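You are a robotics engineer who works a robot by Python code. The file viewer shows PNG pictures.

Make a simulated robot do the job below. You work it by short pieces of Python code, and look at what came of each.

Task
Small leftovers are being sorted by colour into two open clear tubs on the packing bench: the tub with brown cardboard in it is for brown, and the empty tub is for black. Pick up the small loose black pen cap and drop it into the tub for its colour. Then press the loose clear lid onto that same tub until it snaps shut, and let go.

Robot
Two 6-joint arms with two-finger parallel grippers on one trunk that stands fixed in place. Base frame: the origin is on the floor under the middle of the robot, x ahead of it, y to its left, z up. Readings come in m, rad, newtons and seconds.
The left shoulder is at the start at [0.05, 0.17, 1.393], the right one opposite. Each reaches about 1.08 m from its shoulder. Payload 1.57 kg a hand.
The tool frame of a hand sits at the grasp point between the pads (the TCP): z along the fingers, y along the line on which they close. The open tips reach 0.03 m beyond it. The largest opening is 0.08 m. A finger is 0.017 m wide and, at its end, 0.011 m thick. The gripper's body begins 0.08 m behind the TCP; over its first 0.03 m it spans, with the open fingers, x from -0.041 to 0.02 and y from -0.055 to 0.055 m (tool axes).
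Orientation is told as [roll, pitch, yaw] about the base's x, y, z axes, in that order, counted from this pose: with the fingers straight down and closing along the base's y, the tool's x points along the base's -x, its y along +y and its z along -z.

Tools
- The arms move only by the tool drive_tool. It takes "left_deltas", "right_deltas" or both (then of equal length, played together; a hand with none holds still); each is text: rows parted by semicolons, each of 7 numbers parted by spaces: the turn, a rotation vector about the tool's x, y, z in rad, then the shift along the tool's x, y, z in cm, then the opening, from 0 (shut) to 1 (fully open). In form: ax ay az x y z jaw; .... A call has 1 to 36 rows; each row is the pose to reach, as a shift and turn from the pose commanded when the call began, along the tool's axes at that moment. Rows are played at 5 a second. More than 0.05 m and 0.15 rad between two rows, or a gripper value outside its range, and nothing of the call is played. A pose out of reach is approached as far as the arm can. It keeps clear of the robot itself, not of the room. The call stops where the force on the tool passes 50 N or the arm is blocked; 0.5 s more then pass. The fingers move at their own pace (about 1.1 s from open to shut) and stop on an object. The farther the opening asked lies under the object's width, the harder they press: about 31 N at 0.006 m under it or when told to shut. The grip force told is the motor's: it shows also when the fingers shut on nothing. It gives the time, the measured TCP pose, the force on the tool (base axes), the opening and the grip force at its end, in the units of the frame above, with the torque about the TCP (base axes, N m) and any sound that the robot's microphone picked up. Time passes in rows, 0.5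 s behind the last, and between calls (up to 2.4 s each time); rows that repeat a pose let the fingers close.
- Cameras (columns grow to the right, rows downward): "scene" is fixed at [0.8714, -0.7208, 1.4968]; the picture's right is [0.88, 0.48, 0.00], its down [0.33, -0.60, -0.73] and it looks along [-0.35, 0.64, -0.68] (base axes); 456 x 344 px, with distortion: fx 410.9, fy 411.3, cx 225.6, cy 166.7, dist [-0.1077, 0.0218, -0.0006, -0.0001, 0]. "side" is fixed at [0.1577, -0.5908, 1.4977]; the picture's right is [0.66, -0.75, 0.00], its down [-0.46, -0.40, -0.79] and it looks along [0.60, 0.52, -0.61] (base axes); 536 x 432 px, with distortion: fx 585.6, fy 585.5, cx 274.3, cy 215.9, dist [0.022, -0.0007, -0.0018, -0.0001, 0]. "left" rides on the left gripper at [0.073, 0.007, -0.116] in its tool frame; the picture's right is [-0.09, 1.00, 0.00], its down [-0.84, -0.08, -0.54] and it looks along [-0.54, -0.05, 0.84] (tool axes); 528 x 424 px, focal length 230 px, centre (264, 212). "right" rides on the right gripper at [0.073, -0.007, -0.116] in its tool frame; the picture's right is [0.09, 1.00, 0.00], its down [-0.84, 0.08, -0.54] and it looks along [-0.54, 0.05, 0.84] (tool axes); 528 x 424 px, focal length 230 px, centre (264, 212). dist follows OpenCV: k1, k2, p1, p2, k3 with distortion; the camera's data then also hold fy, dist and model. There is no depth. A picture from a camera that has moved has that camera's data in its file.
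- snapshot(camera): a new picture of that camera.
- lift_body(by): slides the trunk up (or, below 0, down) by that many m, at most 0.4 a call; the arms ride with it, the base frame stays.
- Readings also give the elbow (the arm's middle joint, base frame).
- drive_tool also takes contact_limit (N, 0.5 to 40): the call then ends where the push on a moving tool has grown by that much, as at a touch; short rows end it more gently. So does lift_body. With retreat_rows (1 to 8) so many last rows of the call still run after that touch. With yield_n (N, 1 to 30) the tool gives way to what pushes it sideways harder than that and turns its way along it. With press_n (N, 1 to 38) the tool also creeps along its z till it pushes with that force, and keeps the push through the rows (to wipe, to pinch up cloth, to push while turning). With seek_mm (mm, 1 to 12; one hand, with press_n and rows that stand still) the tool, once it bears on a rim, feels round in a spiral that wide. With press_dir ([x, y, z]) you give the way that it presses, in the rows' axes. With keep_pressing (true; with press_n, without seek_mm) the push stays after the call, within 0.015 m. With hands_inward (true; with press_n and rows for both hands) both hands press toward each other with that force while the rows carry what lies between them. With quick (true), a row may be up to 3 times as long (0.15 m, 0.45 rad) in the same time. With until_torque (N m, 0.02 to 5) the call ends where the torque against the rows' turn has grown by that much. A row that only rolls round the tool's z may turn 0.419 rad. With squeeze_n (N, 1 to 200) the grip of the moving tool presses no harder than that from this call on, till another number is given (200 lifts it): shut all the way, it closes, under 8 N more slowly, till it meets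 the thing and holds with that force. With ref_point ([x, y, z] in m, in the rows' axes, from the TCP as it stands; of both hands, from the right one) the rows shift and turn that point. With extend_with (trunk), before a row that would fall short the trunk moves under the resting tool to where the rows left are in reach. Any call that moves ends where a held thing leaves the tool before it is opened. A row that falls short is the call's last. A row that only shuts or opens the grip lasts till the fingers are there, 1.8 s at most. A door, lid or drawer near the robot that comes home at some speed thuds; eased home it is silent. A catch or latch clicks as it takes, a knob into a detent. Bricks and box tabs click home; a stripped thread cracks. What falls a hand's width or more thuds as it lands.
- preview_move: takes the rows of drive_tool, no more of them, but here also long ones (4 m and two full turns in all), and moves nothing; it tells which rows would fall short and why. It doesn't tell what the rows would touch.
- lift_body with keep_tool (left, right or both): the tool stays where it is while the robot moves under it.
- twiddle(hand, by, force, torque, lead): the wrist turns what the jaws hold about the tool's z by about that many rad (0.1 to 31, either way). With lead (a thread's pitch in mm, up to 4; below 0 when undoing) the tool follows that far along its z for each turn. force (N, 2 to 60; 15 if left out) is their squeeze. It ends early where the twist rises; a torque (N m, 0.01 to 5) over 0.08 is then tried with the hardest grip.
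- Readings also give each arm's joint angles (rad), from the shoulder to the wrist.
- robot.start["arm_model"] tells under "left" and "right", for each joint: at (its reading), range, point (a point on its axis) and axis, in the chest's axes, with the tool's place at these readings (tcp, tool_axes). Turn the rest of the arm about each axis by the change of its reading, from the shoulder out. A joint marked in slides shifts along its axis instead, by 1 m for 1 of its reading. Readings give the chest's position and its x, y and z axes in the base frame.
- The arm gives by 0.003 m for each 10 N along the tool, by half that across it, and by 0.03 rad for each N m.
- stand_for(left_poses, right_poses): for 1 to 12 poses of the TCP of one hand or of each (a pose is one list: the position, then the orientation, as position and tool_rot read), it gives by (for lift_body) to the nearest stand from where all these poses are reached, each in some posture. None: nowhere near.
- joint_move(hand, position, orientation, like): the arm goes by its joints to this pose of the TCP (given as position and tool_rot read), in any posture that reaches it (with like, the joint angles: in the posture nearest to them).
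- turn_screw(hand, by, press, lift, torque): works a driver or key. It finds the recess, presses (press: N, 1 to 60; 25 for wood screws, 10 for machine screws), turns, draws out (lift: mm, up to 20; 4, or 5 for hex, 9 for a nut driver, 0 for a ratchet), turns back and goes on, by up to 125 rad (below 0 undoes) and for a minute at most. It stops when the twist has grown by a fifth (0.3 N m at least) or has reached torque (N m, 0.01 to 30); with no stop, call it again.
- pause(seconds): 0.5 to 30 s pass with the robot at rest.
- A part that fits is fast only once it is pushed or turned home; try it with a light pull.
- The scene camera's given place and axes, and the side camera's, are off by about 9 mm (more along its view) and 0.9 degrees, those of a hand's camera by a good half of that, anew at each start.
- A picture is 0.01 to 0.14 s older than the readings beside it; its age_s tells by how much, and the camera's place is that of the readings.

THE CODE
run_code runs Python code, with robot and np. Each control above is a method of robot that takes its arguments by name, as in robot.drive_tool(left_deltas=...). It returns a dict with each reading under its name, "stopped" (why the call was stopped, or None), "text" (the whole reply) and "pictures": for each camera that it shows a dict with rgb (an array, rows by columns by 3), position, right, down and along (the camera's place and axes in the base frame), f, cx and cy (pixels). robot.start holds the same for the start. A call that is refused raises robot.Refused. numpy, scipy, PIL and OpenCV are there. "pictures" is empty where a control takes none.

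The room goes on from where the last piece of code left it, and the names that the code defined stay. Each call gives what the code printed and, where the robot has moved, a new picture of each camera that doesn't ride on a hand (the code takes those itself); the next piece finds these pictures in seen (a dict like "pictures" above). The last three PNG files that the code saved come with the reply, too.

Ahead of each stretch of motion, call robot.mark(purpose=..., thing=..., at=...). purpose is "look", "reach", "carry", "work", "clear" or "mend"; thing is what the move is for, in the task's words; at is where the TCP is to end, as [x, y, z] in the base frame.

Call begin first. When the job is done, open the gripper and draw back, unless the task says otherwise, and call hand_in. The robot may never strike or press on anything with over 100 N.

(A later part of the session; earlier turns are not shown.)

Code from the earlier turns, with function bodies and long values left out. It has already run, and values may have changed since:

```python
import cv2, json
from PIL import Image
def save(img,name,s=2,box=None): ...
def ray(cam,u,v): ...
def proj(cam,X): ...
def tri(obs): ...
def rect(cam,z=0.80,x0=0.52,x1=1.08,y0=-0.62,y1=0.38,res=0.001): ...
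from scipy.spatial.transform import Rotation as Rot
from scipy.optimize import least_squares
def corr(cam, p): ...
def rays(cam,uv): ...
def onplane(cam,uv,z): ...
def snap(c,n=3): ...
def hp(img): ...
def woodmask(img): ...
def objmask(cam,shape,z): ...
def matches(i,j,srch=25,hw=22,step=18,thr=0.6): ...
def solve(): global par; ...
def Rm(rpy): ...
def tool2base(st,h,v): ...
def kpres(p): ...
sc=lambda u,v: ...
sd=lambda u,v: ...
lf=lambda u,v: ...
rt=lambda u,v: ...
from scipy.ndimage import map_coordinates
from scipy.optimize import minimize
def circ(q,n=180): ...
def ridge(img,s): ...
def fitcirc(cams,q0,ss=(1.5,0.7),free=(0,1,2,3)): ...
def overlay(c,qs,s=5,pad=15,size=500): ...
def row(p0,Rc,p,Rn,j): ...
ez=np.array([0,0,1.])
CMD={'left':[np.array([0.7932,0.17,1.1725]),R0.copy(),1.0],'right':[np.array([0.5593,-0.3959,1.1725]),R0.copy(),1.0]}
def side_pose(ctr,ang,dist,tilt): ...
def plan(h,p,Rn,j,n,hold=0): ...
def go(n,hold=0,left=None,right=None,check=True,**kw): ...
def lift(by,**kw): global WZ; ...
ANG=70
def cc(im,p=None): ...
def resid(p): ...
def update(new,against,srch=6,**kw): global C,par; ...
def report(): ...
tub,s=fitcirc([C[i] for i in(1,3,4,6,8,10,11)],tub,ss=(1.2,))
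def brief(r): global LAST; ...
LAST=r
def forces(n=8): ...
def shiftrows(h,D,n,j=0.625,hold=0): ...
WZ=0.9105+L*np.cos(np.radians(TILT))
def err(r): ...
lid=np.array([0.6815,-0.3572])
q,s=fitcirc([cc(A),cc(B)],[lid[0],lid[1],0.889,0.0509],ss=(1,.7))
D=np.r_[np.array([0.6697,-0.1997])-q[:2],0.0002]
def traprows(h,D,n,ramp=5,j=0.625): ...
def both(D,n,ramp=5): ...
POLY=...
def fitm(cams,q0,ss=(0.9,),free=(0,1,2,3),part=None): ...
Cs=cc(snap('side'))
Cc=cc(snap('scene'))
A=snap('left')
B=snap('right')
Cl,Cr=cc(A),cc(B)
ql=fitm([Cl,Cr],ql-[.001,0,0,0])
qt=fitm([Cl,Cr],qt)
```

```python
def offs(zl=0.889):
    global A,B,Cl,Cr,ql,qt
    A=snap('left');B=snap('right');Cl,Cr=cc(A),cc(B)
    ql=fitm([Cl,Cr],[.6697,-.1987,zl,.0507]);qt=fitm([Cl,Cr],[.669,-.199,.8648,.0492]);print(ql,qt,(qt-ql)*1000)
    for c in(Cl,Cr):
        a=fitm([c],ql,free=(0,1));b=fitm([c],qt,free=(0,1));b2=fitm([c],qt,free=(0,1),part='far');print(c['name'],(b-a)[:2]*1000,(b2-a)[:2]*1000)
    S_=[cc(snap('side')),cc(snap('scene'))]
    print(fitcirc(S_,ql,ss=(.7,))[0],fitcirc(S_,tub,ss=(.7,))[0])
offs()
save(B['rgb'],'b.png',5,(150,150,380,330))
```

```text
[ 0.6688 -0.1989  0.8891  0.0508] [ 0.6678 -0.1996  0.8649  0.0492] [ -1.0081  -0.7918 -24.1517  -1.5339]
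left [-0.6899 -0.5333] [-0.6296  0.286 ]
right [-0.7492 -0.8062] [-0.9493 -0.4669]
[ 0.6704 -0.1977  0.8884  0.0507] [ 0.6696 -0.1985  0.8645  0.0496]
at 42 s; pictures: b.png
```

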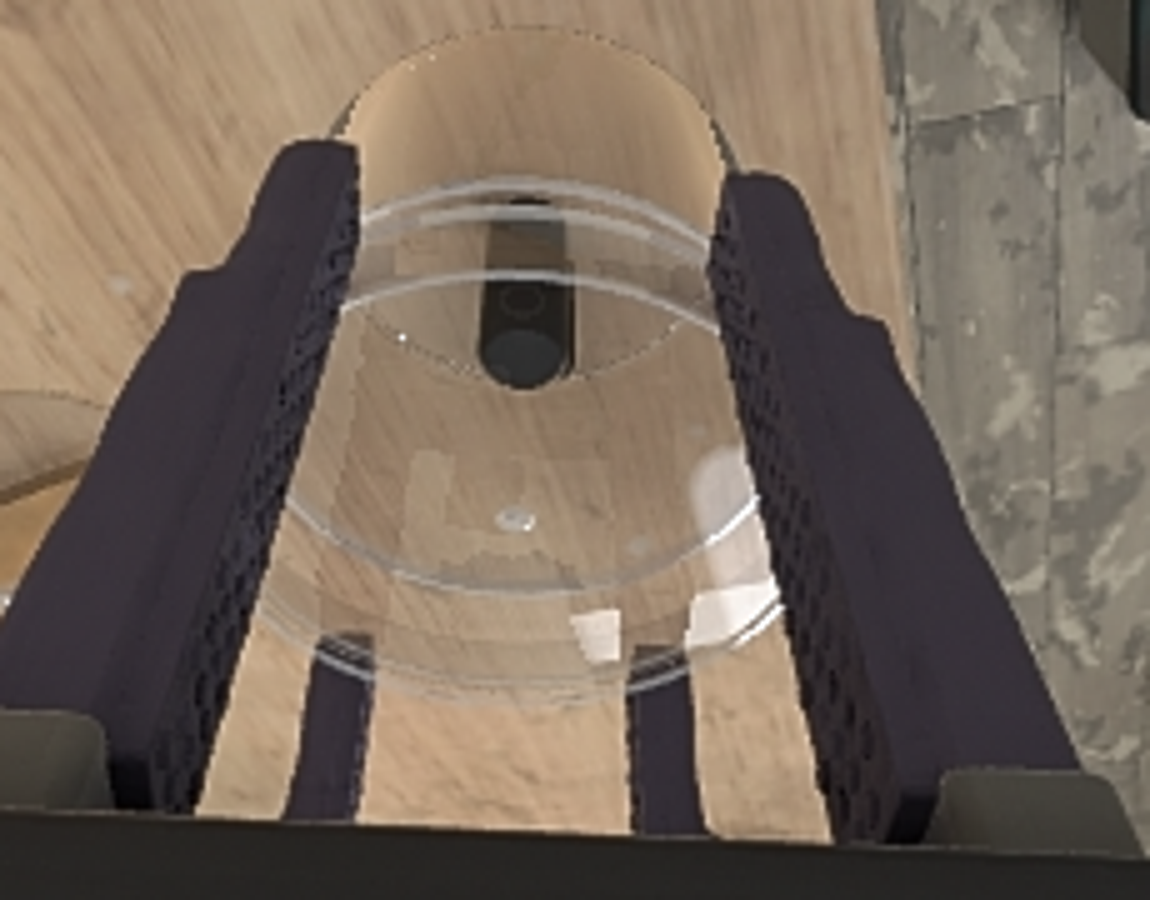

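```python
r=both(np.array([-0.0009,-0.0010,0]),1)
offs()
assert np.linalg.norm((qt-ql)[:2])<0.0011
r=lift(-0.013,contact_limit=5)
A=snap('left');B=snap('right');Cl,Cr=cc(A),cc(B)
save(A['rgb'],'a.png',5,(150,150,380,330));save(B['rgb'],'b.png',5,(150,150,380,330))
save(snap('side')['rgb'],'c.png',9,(245,240,355,340))
```

```text
time_s: 42.4
left_position: [0.6887, -0.1454, 0.9079]
left_tool_rot: [0.001, -0.087, -1.915]
left_wrist_force: [3.7, 11.6, 0.3]
left_ft_torque: [0.34, -0.13, -0.01]
left_grip_width: 0.0506
left_grasp_force: 1.7
right_position: [0.6492, -0.2525, 0.907]
right_tool_rot: [0.003, -0.09, 1.22]
right_wrist_force: [-4.1, -11.7, -0.1]
right_ft_torque: [-0.35, 0.11, -0.01]
right_grip_width: 0.0507
right_grasp_force: 1.6
chest position: [0.0003, -0.0008, 1.1269]
stopped: None 

err mm [[ 2.6  6.2  1. ]
 [-1.5 -3.6  0.1]]
[ 0.6684 -0.1993  0.8888  0.0508] [ 0.6692 -0.1992  0.8643  0.0495] [  0.7153   0.157  -24.465   -1.2855]
left [0.7499 0.1378] [0.7928 0.9582]
right [0.5974 0.1891] [0.4208 0.6796]
[ 0.6692 -0.1982  0.8883  0.0508] [ 0.6693 -0.1983  0.8645  0.0496]
time_s: 43.9
left_position: [0.6873, -0.1456, 0.898]
left_tool_rot: [0.002, -0.084, -1.914]
left_wrist_force: [1.6, 2.2, -0.2]
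left_ft_torque: [0.05, -0.01, -0.03]
left_grip_width: 0.0501
left_grasp_force: 0.1
right_position: [0.6494, -0.2528, 0.8996]
right_tool_rot: [0.001, -0.082, 1.217]
right_wrist_force: [-0.5, -2.5, 0.1]
right_ft_torque: [-0.04, 0.0, 0.02]
right_grip_width: 0.0499
right_grasp_force: 0.2
chest position: [0.0003, -0.0005, 1.1174]
stopped: the force on the tool changed by as much as was asked; the commanded pose is now the measured one
stopped: the force on the tool changed by as much as was asked; the commanded pose is now the measured one
at 44 s; pictures: scene, side, a.png, b.png, c.png
```

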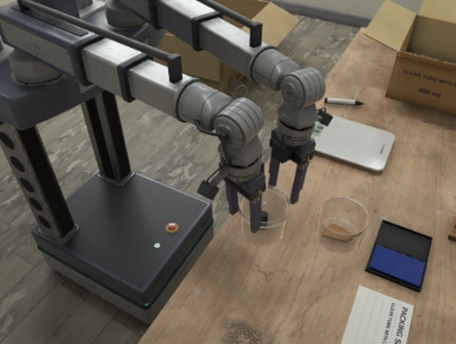

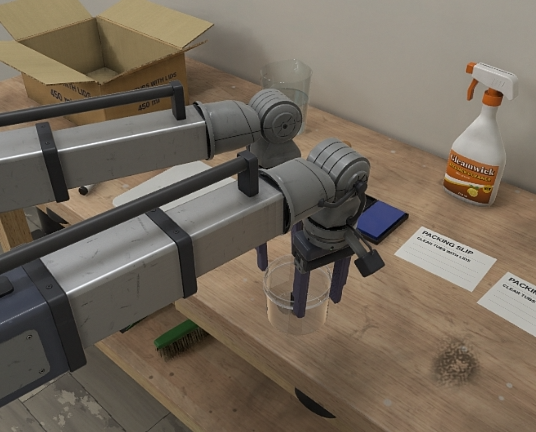

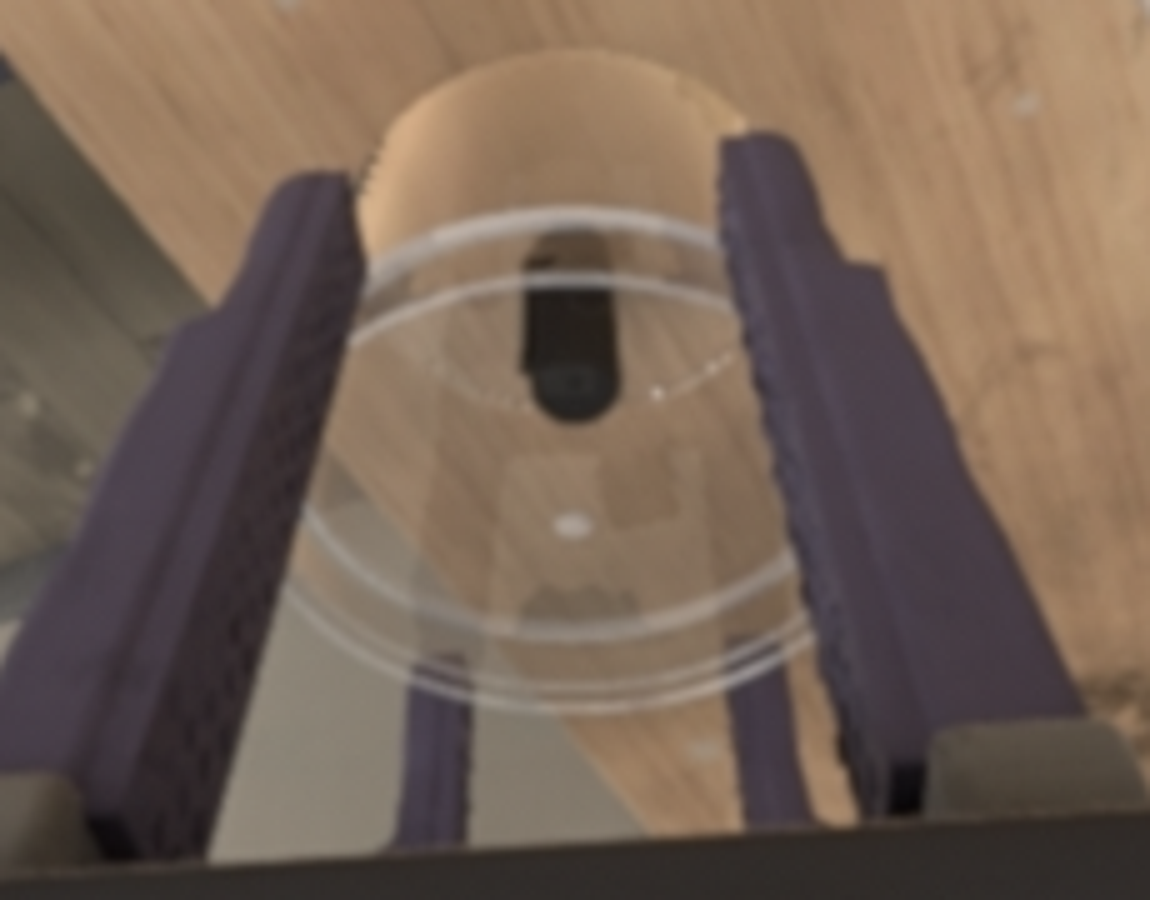

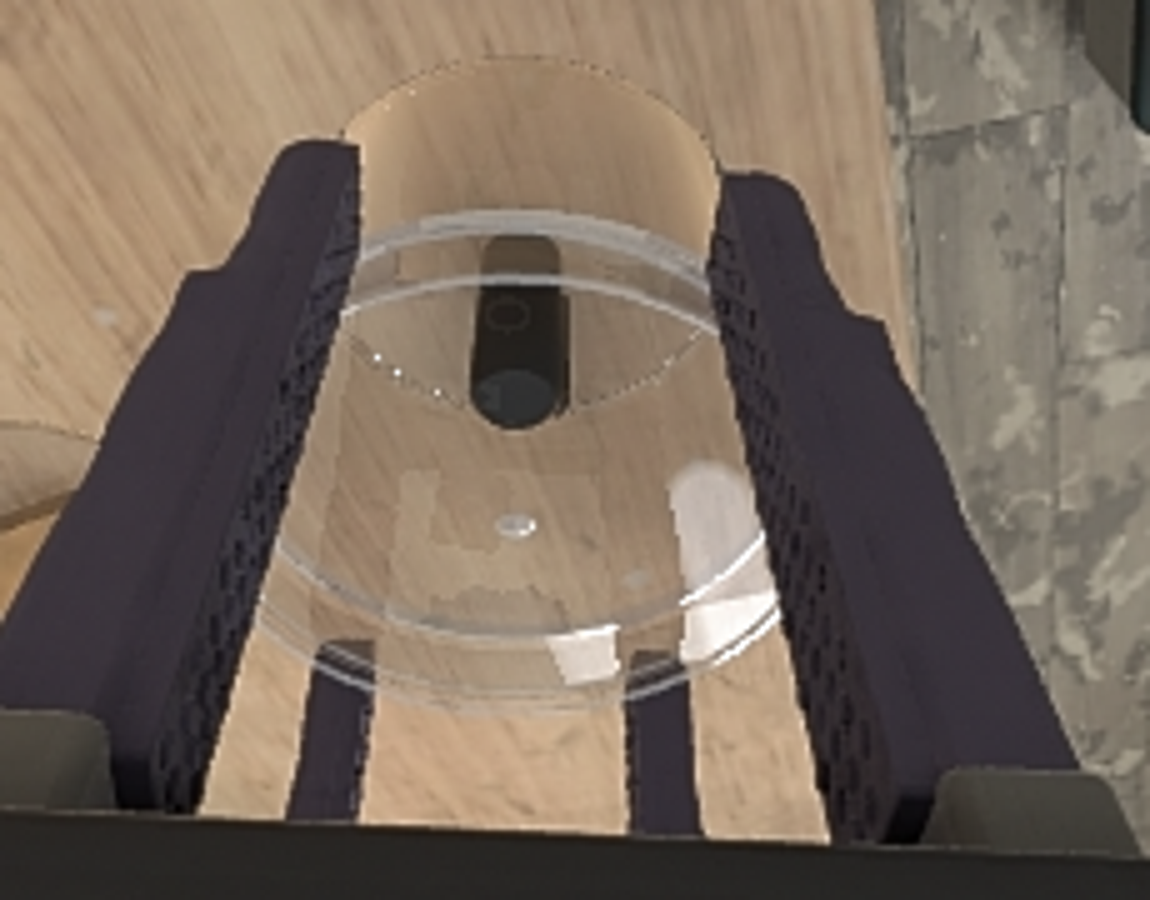

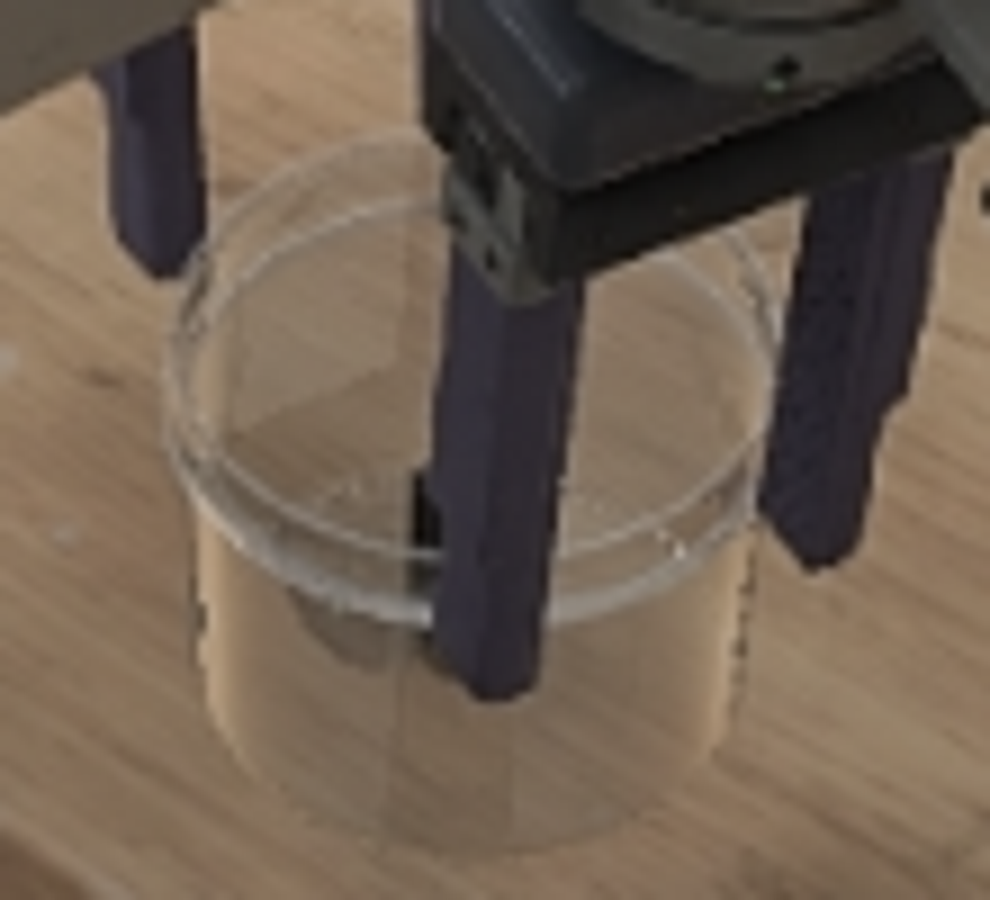

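```python
def circ(q,n=180):
    a=np.linspace(0,2*np.pi,n,endpoint=False);z=np.full(n,q[2],float)
    if len(q)>4: z=z+q[4]*np.cos(a)+q[5]*np.sin(a)
    return np.stack([q[0]+q[3]*np.cos(a),q[1]+q[3]*np.sin(a),z],1)
ql=fitm([Cl,Cr],[.6685,-.1995,.881,.0507]);print(ql)
ql6=fitm([Cl,Cr],np.r_[ql,0,0],free=range(6));print(ql6)
qt=fitm([Cl,Cr],[.669,-.199,.8648,.0492],free=(0,1,2),part='far');print(qt,(qt-ql)*1000)
qlf=fitm([Cl,Cr],ql,free=(0,1,2),part='far');print(qlf,(qt-qlf)*1000)
print(tri([(Cl,572/5+149.5,525/5+149.5),(Cr,515/5+149.5,525/5+149.5)]))
S_=[cc(snap('side')),cc(snap('scene'))]
print(fitcirc(S_,ql,ss=(.7,))[0],fitcirc(S_,tub,ss=(.7,))[0])
print('cap',tri([(Cl,576/5+149.5,392/5+149.5),(Cr,516/5+149.5,399/5+149.5)]))
save(np.vstack([np.hstack([overlay(c,[ql,qt],size=650) for c in cs]) for cs in((Cl,Cr),S_)]),'a.png',1)
```

```text
[ 0.6686 -0.1993  0.8812  0.0509]
[ 0.6682 -0.199   0.8812  0.0508  0.001   0.0003]
[ 0.6691 -0.1976  0.8656  0.0492] [  0.4175   1.6882 -15.5883  -1.6559]
[ 0.6696 -0.1987  0.8811  0.0509] [ -0.5004   1.0756 -15.5042  -1.6559]
(array([ 0.6684, -0.1991,  0.88  ]), [array([ 0.3, -0. ]), array([0.3, 0. ])])
[ 0.6688 -0.1984  0.8793  0.0511] [ 0.6693 -0.1977  0.8627  0.0505]
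cap (array([ 0.6696, -0.1988,  0.8481]), [array([-0.,  0.]), array([-0., -0.])])
at 44 s; pictures: a.png
```

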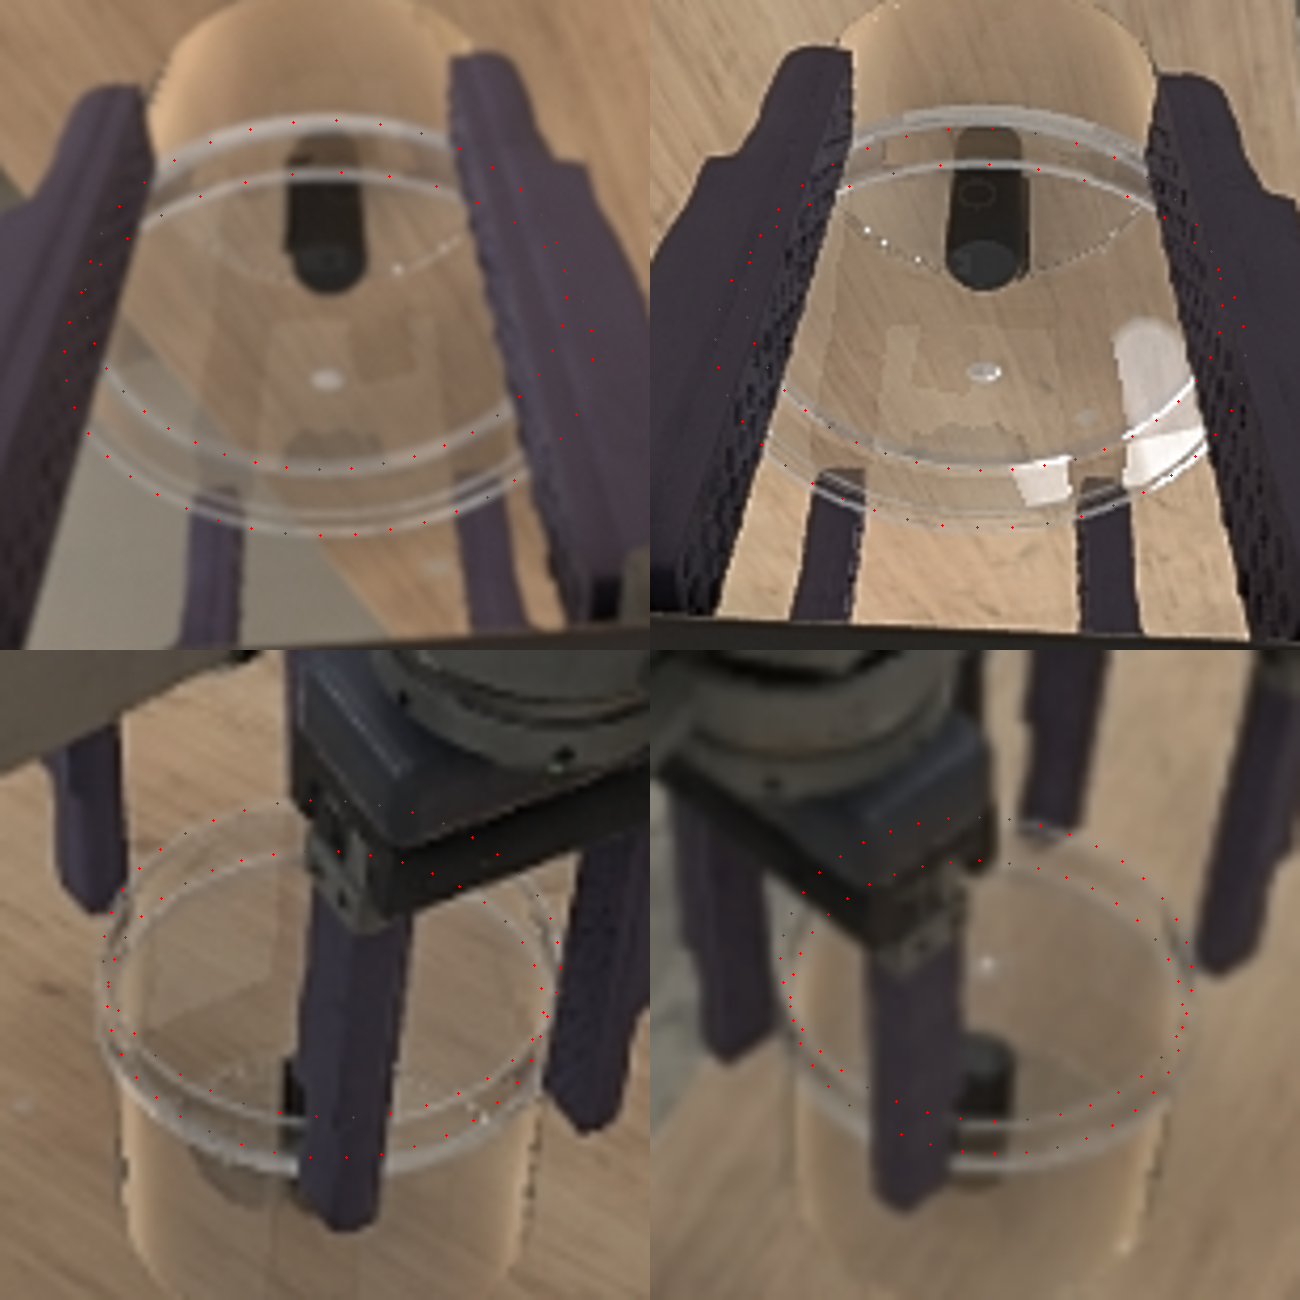

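```python
A=snap('left',8);B=snap('right',8);Cl,Cr=cc(A),cc(B)
save(np.vstack([A['rgb'][183:220,212:305],B['rgb'][183:220,212:305]]),'a.png',14)
def unwrap(c,q,a0,a1,z):
    a=np.radians(np.linspace(a0,a1,900));rr=np.linspace(.056,.043,260)
    Aa,RR=np.meshgrid(a,rr)
    uv=proj(c,np.stack([q[0]+RR*np.cos(Aa),q[1]+RR*np.sin(Aa),np.full(Aa.shape,z)],-1).reshape(-1,3)).astype(np.float32)
    im=cv2.remap(c['rgb'],uv[:,0].reshape(Aa.shape),uv[:,1].reshape(Aa.shape),cv2.INTER_CUBIC)
    for k in range(0,260,20): im[k,::15]=[255,0,0]
    im[120,::3]=[255,0,0]
    return im
save(np.vstack([unwrap(Cl,ql,30,110,.8656),unwrap(Cr,ql,210,290,.8656),unwrap(Cr,ql,-10,150,.8656),unwrap(Cl,ql,170,330,.8656)]),'b.png',1)
```

```text
at 44 s; pictures: a.png, b.png
```

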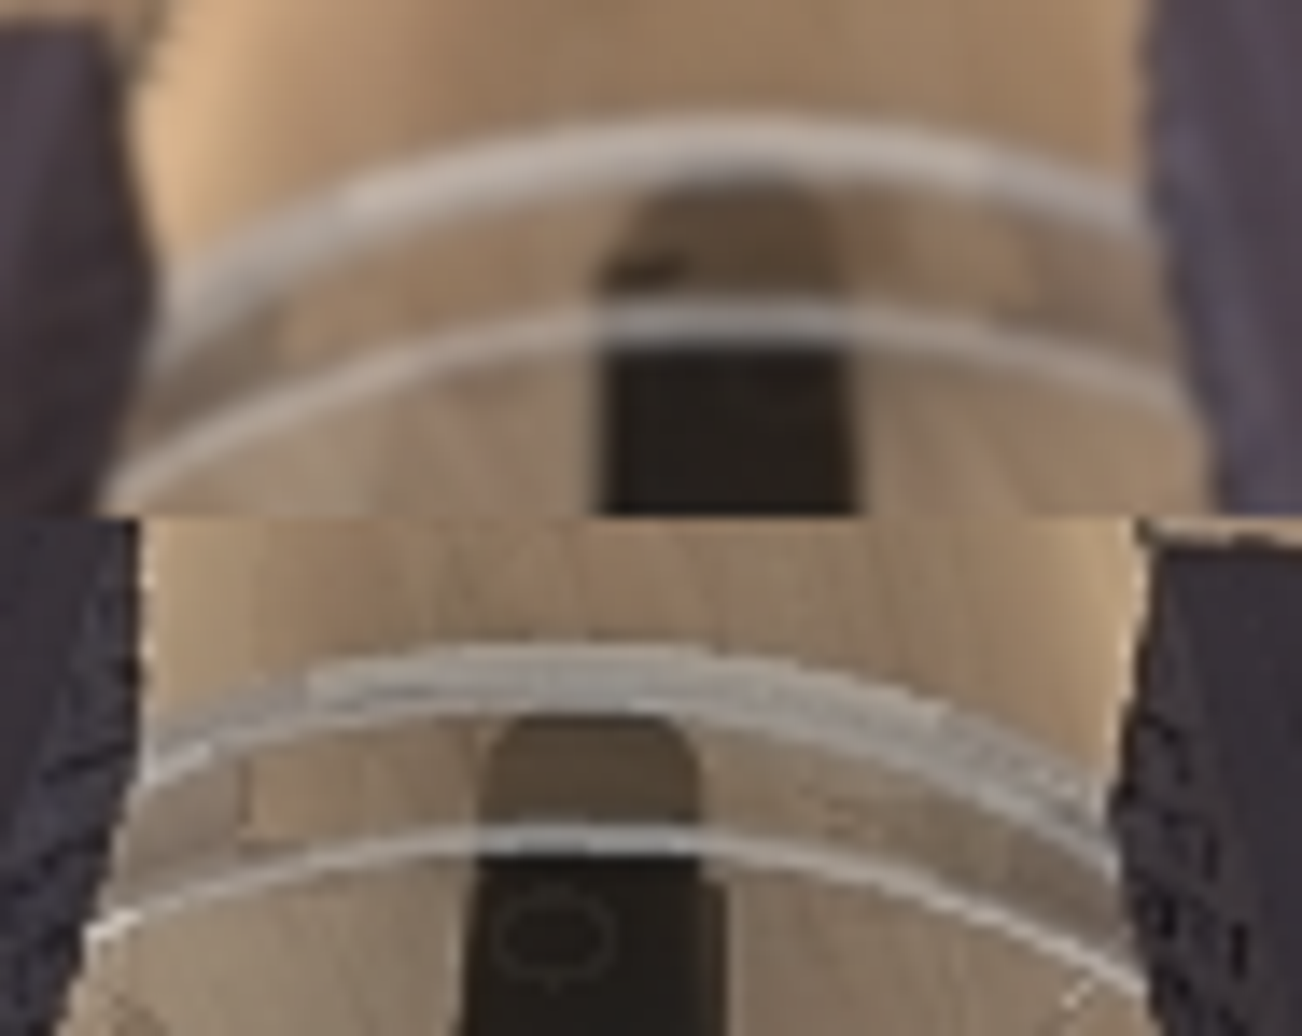

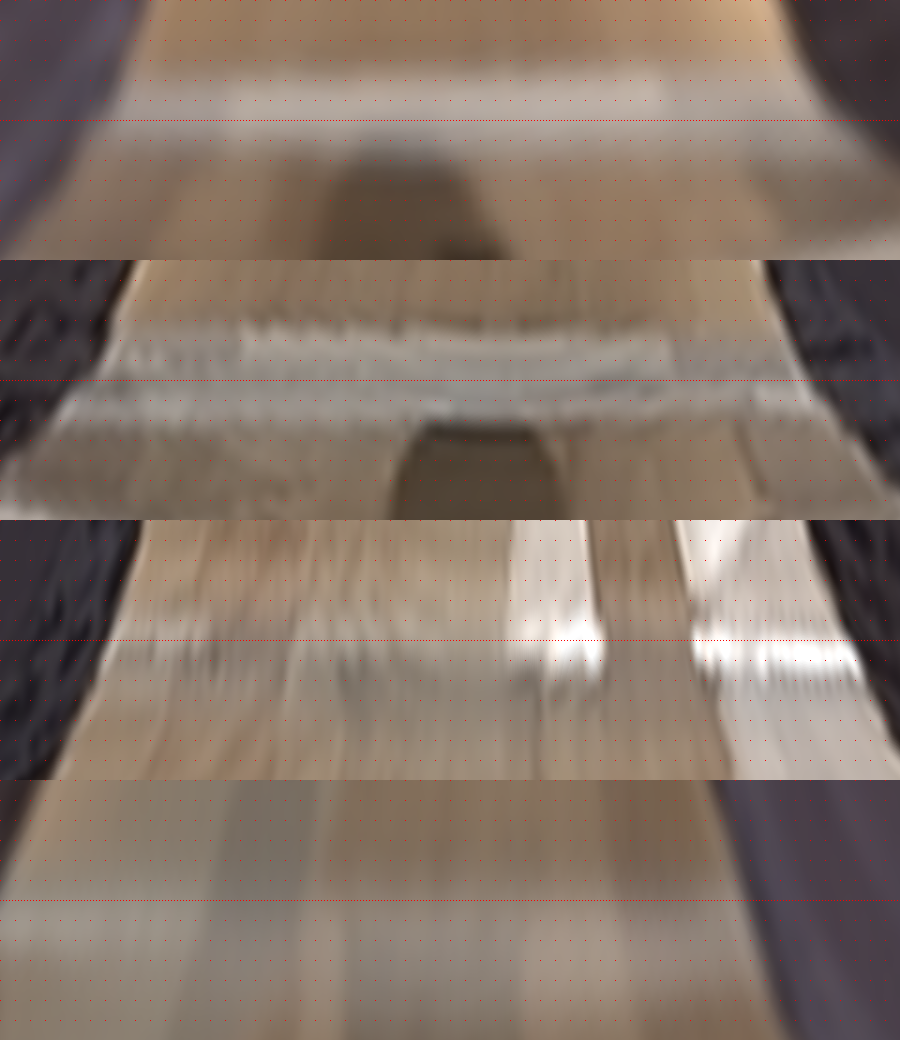

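```python
def sync(r):
    global WZ
    for h in CMD: CMD[h][0]=np.array(r[h+'_position']);CMD[h][1]=Rm(r[h+'_tool_rot'])
    WZ=r['chest position'][2]
sync(LAST)
u=np.array([np.cos(np.radians(ANG)),np.sin(np.radians(ANG)),0])
robot.mark(purpose='reach',thing='clear lid',at=[0.679,-0.171,0.917])
r=go(6,left=(CMD['left'][0]+u*.004,CMD['left'][1],0.625),right=(CMD['right'][0]-u*.004,CMD['right'][1],0.625))
r=lift(0.017);err(r)
A=snap('left');B=snap('right');Cl,Cr=cc(A),cc(B)
ql=fitm([Cl,Cr],[.6685,-.1990,.880,.0509,0,0],ss=(1.5,.9),free=(0,1,2,4,5));print(ql)
save(A['rgb'],'a.png',5,(150,140,380,320));save(B['rgb'],'b.png',5,(150,140,380,320))
save(snap('side')['rgb'],'c.png',9,(245,240,355,340))
```

```text
time_s: 45.6
left_position: [0.6884, -0.1421, 0.8977]
left_tool_rot: [0.0, -0.088, -1.913]
left_wrist_force: [0.1, -0.3, -0.4]
left_ft_torque: [0.04, -0.01, 0.03]
left_grip_width: 0.0501
left_grasp_force: 0.2
right_position: [0.6487, -0.2567, 0.8974]
right_tool_rot: [0.003, -0.09, 1.219]
right_wrist_force: [0.2, -0.8, 0.3]
right_ft_torque: [0.02, 0.0, -0.02]
right_grip_width: 0.0499
right_grasp_force: 0.0
chest position: [0.0003, -0.0005, 1.1175]
stopped: None 

time_s: 46.5
left_position: [0.6887, -0.1419, 0.9156]
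left_tool_rot: [0.0, -0.088, -1.913]
left_wrist_force: [-0.3, 0.2, -0.1]
left_ft_torque: [0.0, 0.0, -0.03]
left_grip_width: 0.0501
left_grasp_force: 0.0
right_position: [0.6468, -0.2568, 0.9152]
right_tool_rot: [0.003, -0.09, 1.219]
right_wrist_force: [-0.2, 0.5, -0.4]
right_ft_torque: [-0.01, -0.02, -0.02]
right_grip_width: 0.0499
right_grasp_force: 0.0
chest position: [-0.0004, -0.0008, 1.1337]
stopped: None 

err mm [[ 0.  -0.1  0.6]
 [-1.2 -0.2 -1.4]]
[ 0.6654 -0.2014  0.8844  0.0509  0.0028 -0.0056]
at 46 s; pictures: scene, side, a.png, b.png, c.png
```

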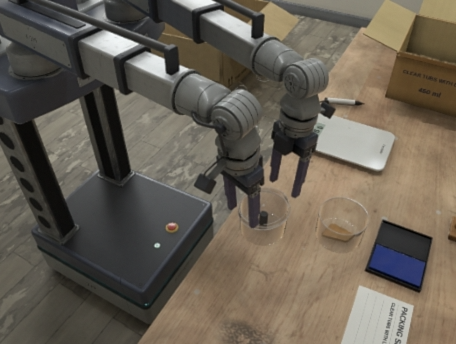

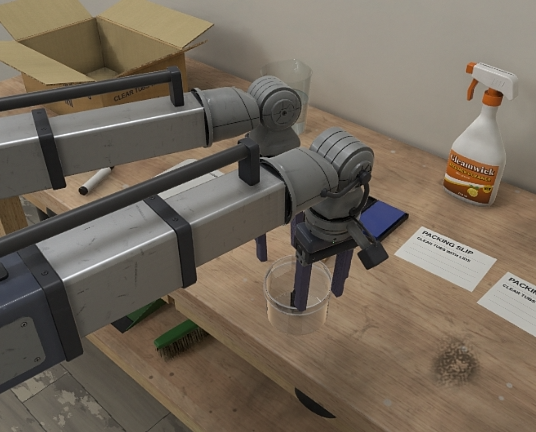

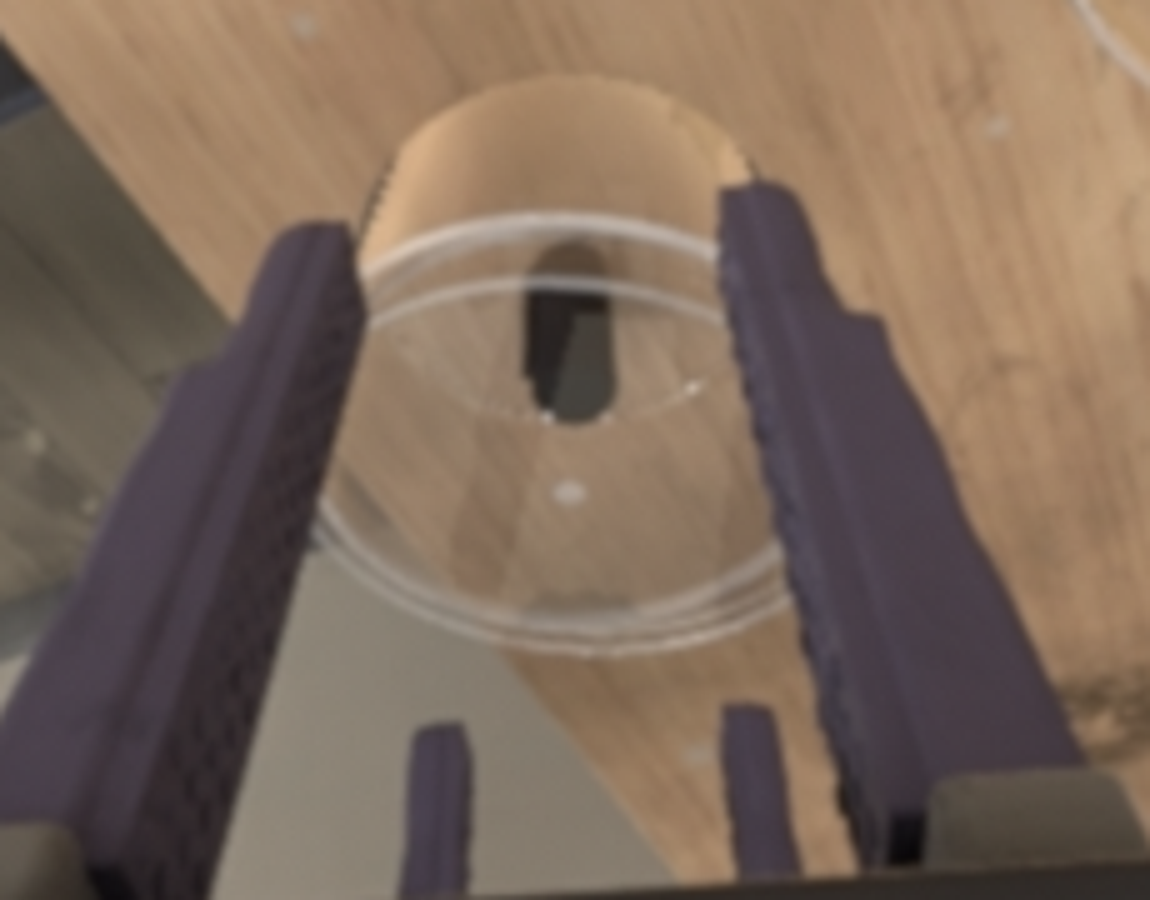

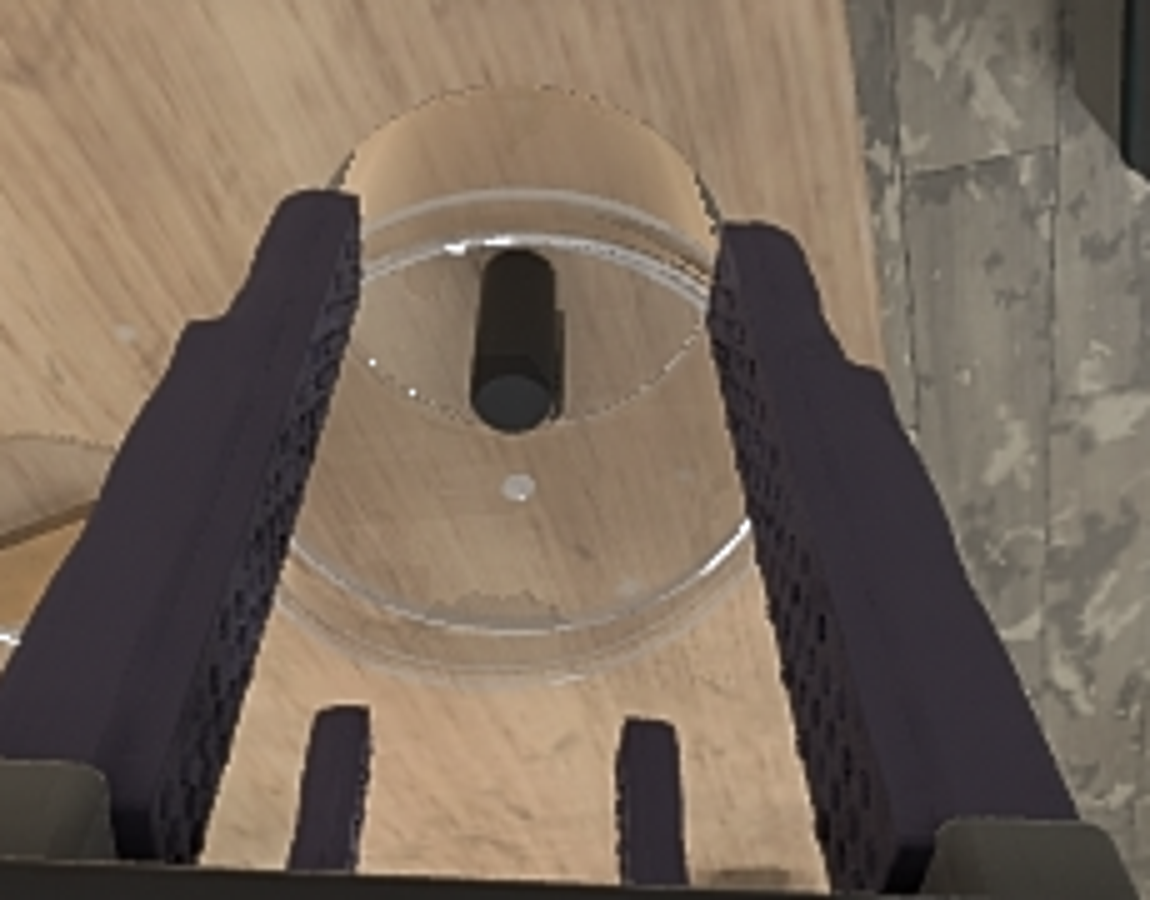

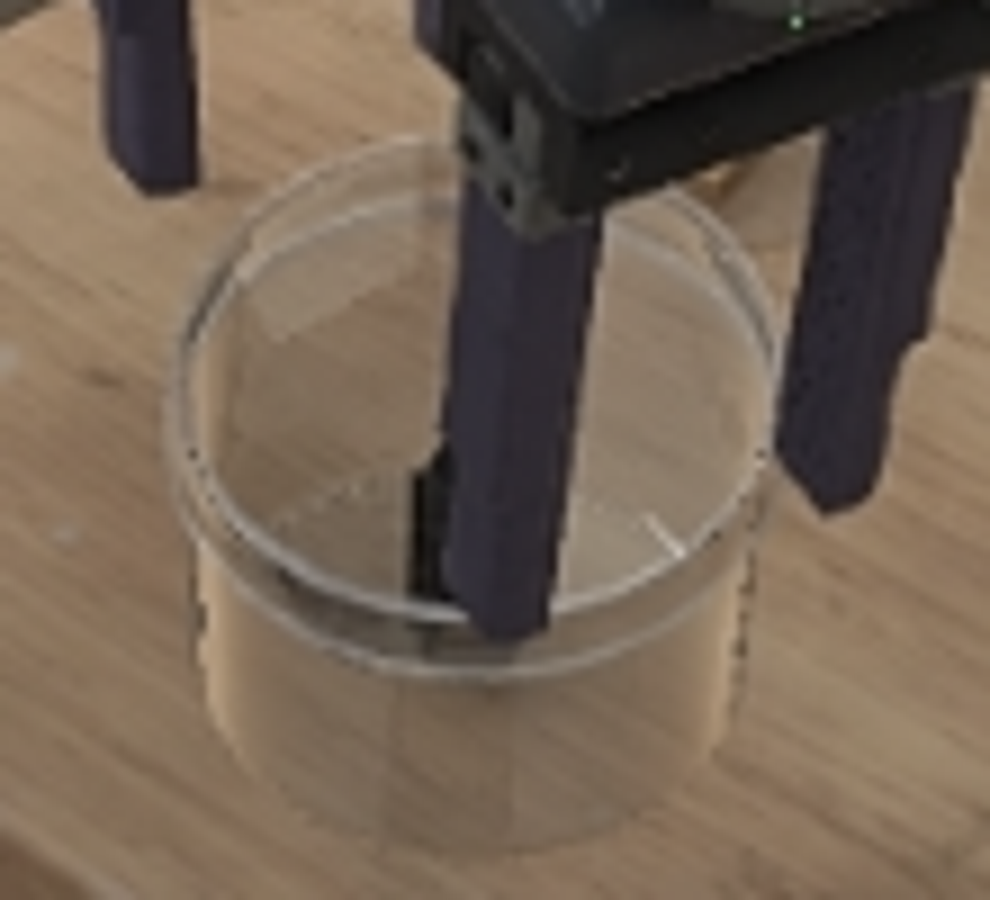

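```python
print(tri([(Cl,568/5+149.5,492/5+139.5),(Cr,518/5+149.5,487/5+139.5)]))
# hand-picked points on the lid's top edge
tl=np.array([[380,324],[450,295],[555,282],[650,294],[720,320],[350,570],[450,632],[590,653],[700,638],[780,603]])/5+[149.5,139.5]
tr=np.array([[370,272],[450,247],[530,239],[620,256],[700,303],[290,612],[400,668],[510,685],[620,674],[720,628]])/5+[149.5,139.5]
ts=np.array([[400,137],[300,175],[215,270],[182,400],[230,525],[330,597],[420,617],[600,603],[700,543],[765,440],[760,290],[690,195]])/9+[244.5,239.5]
S_=[cc(snap('side',6)),cc(snap('scene',6))]
def ring(q,n=720,dz=0,R=None):
    Rt=Rot.from_rotvec([q[4],q[5],0]).as_matrix();a=np.linspace(0,2*np.pi,n,endpoint=False);R=q[3] if R is None else R
    return np.array(q[:3])+np.stack([R*np.cos(a),R*np.sin(a),np.full(n,dz)],1)@Rt.T
def dres(c,X,pts):
    uv=proj(c,X).astype(np.float32)
    return np.array([cv2.pointPolygonTest(uv,(float(a),float(b)),True) for a,b in pts])
def fitpts(obs,q0):
    f=lambda x:np.concatenate([dres(c,ring(np.r_[x[:3]/1000+q0[:3],.0509,x[3:]/50+q0[4:]]),p) for c,p in obs])
    o=least_squares(lambda x:f(x-10),np.full(5,10.),diff_step=2e-3,loss='soft_l1');x=o.x-10
    print(np.round(o.fun,1));return np.r_[x[:3]/1000+q0[:3],.0509,x[3:]/50+q0[4:]]
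q=fitpts([(Cl,tl),(Cr,tr),(S_[0],ts)],np.array([.668,-.2,.875,.0509,.08,-.06]))
n=Rot.from_rotvec([q[4],q[5],0]).apply(ez)
print(q,'tilt',np.degrees(np.arccos(n[2])),'high side',np.degrees(np.arctan2(-n[1],-n[0])))
print('cap',tri([(Cl,573/5+149.5,395/5+139.5),(Cr,512/5+149.5,402/5+139.5)]))
qt=fitm([Cl,Cr],[.669,-.199,.8648,.0492],free=(0,1,2),part='far');print(qt)
def ov2(c,Xs,size=650,pad=12):
    uv=np.vstack([proj(c,X) for X in Xs]);m=(uv.min(0)+uv.max(0))/2;h=int((uv.max(0)-uv.min(0)).max()/2+pad)
    u0,v0=int(m[0]-h),int(m[1]-h);s=size/(2*h)
    im=np.array(Image.fromarray(c['rgb']).crop((u0,v0,u0+2*h,v0+2*h)).resize((size,size),Image.BICUBIC))
    for X,col in zip(Xs,[(255,0,0),(0,255,0),(0,80,255)]):
        for a,b in proj(c,X): cv2.circle(im,(int((a-u0+.5)*s),int((b-v0+.5)*s)),1,col,-1)
    return im
Xs=[ring(q,48),ring(q,48,-.015,.0515),circ(qt,48)]
save(np.vstack([np.hstack([ov2(c,Xs) for c in cs]) for cs in((Cl,Cr),S_)]),'a.png',1)
save(np.vstack([A['rgb'][172:212,212:305],B['rgb'][172:212,212:305]]),'b.png',14)
```

```text
(array([ 0.6671, -0.2008,  0.8743]), [array([ 0.8, -0.1]), array([0.8, 0.1])])
[ 0.3 -0.1 -0.2  0.1  0.7  0.7 -0.5 -0.1  0.1  0.2 -0.6  0.3  0.6  1.8
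  3.7 -0.2  1.5  1.2 -0.6 -2.1 -0.2  0.   1.5  0.8 -1.1 -1.6 -1.  -1.1
 -0.6  0.3 -0.1 -0.9]
[ 0.6666 -0.2009  0.8759  0.0509  0.0732 -0.1165] tilt 7.879457203167933 high side 32.13547304298604
cap (array([ 0.6692, -0.1999,  0.8487]), [array([ 0.9, -0.1]), array([0.9, 0.1])])
[ 0.6692 -0.1994  0.8655  0.0492]
at 46 s; pictures: a.png, b.png
```

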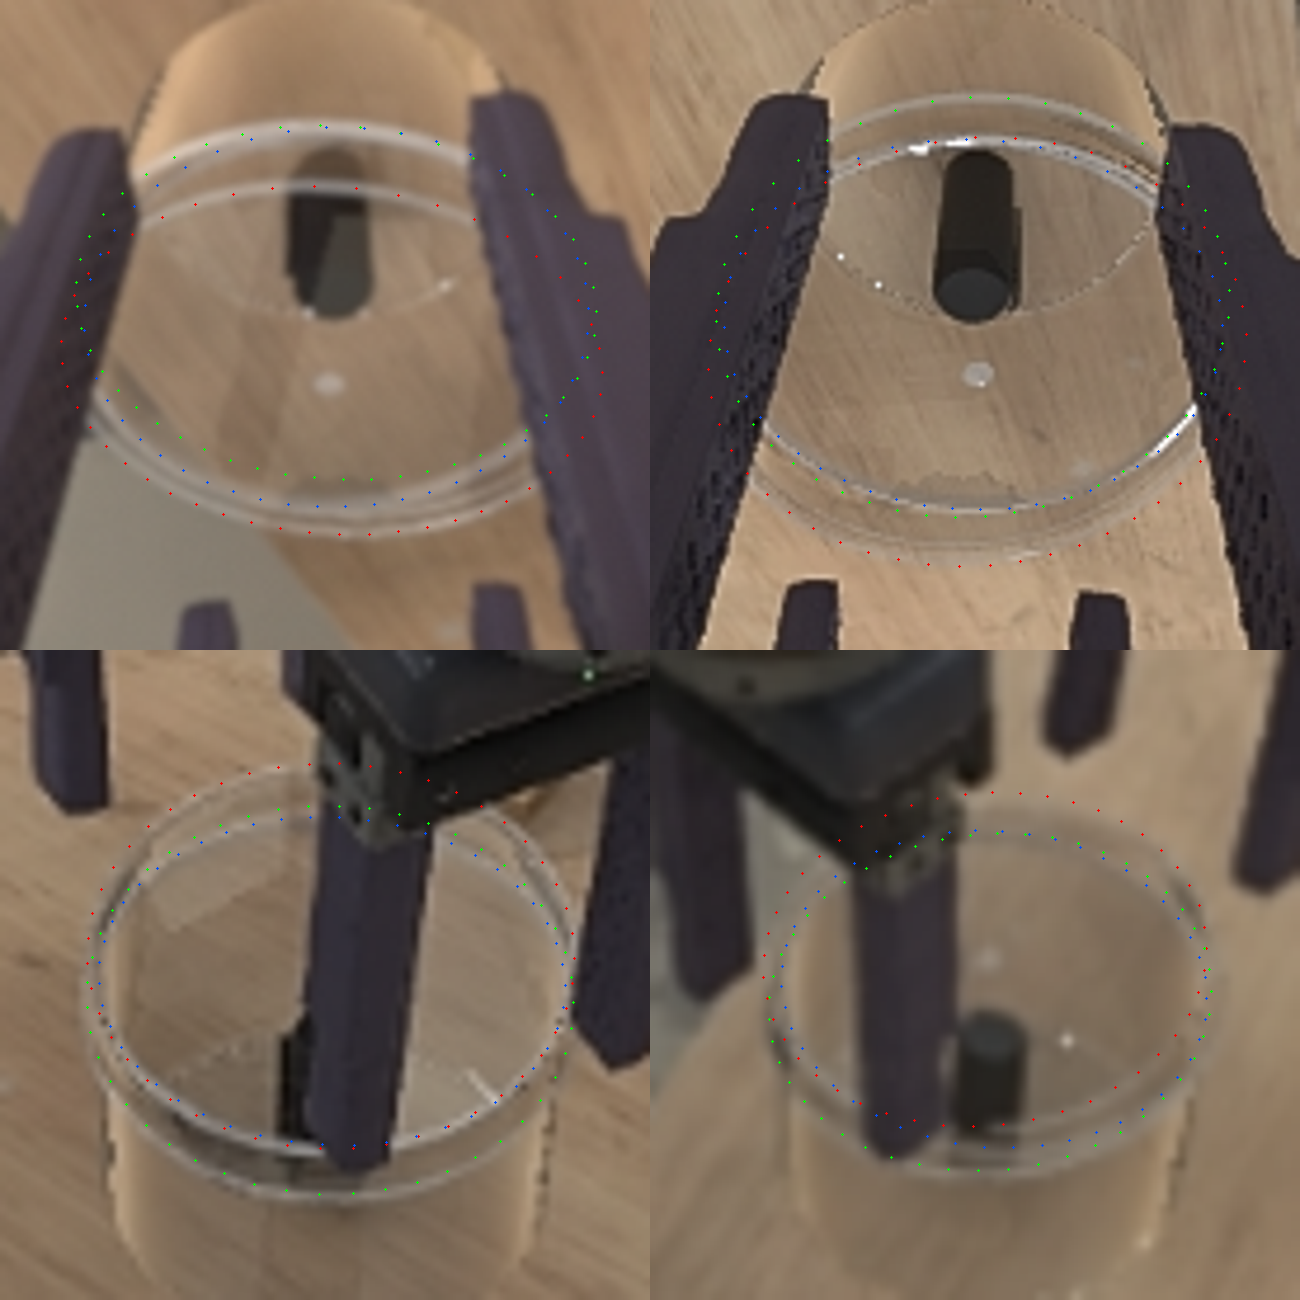

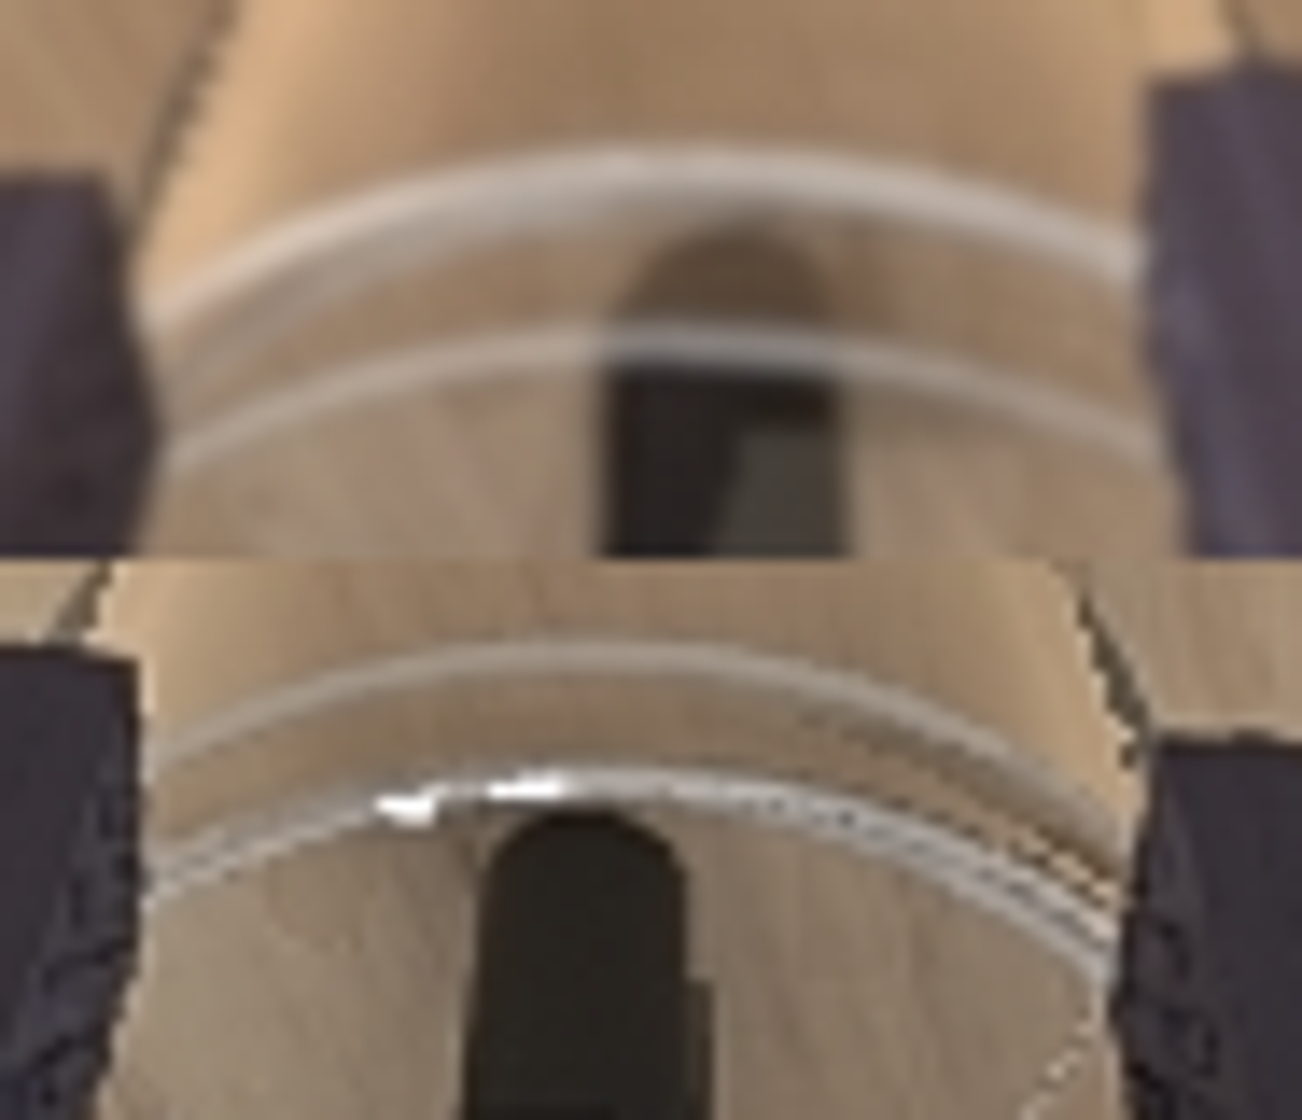

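```python
for h in CMD:
    X=tool2base(LAST,h,[[-.0085,.025,.03],[-.0085,-.025,.03]]);print(h,X,np.linalg.norm(X[:,:2]-q[:2],axis=1))
d=np.array([np.cos(np.radians(33)),np.sin(np.radians(33)),0])
robot.mark(purpose='mend',thing='clear lid',at=[0.6525,-0.2535,0.8925])
r=lift(-0.023,contact_limit=3)
assert r['stopped'] is None
r=go(6,right=(CMD['right'][0]+d*.0055,CMD['right'][1],0.625))
A=snap('left');B=snap('right');Cl,Cr=cc(A),cc(B)
save(A['rgb'],'a.png',5,(150,150,380,330));save(B['rgb'],'b.png',5,(150,150,380,330))
save(snap('side')['rgb'],'c.png',9,(245,240,355,340))
```

```text
left [[ 0.7085 -0.1607  0.8865]
 [ 0.6614 -0.144   0.8865]] [0.0581 0.0571]
right [[ 0.6271 -0.2377  0.8862]
 [ 0.674  -0.2549  0.886 ]] [0.054  0.0545]
time_s: 48.5
left_position: [0.6901, -0.1409, 0.8922]
left_tool_rot: [0.0, -0.088, -1.913]
left_wrist_force: [-0.6, 0.7, 0.2]
left_ft_torque: [-0.02, 0.01, 0.01]
left_grip_width: 0.0501
left_grasp_force: 0.1
right_position: [0.6481, -0.2562, 0.8921]
right_tool_rot: [0.003, -0.09, 1.219]
right_wrist_force: [0.3, 0.8, 0.2]
right_ft_torque: [-0.01, 0.0, -0.01]
right_grip_width: 0.0499
right_grasp_force: 0.0
chest position: [0.0013, 0.0001, 1.1114]
stopped: None 

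time_s: 49.7
left_position: [0.6901, -0.1405, 0.8922]
left_tool_rot: [0.0, -0.088, -1.913]
left_wrist_force: [-0.2, 0.4, 0.6]
left_ft_torque: [0.04, 0.0, -0.03]
left_grip_width: 0.0501
left_grasp_force: 0.0
right_position: [0.6506, -0.2544, 0.8915]
right_tool_rot: [0.003, -0.09, 1.22]
right_wrist_force: [-0.1, -0.3, -0.9]
right_ft_torque: [0.0, 0.03, 0.0]
right_grip_width: 0.0499
right_grasp_force: 0.4
chest position: [0.0013, 0.0001, 1.1115]
stopped: None
at 50 s; pictures: scene, side, a.png, b.png, c.png
```

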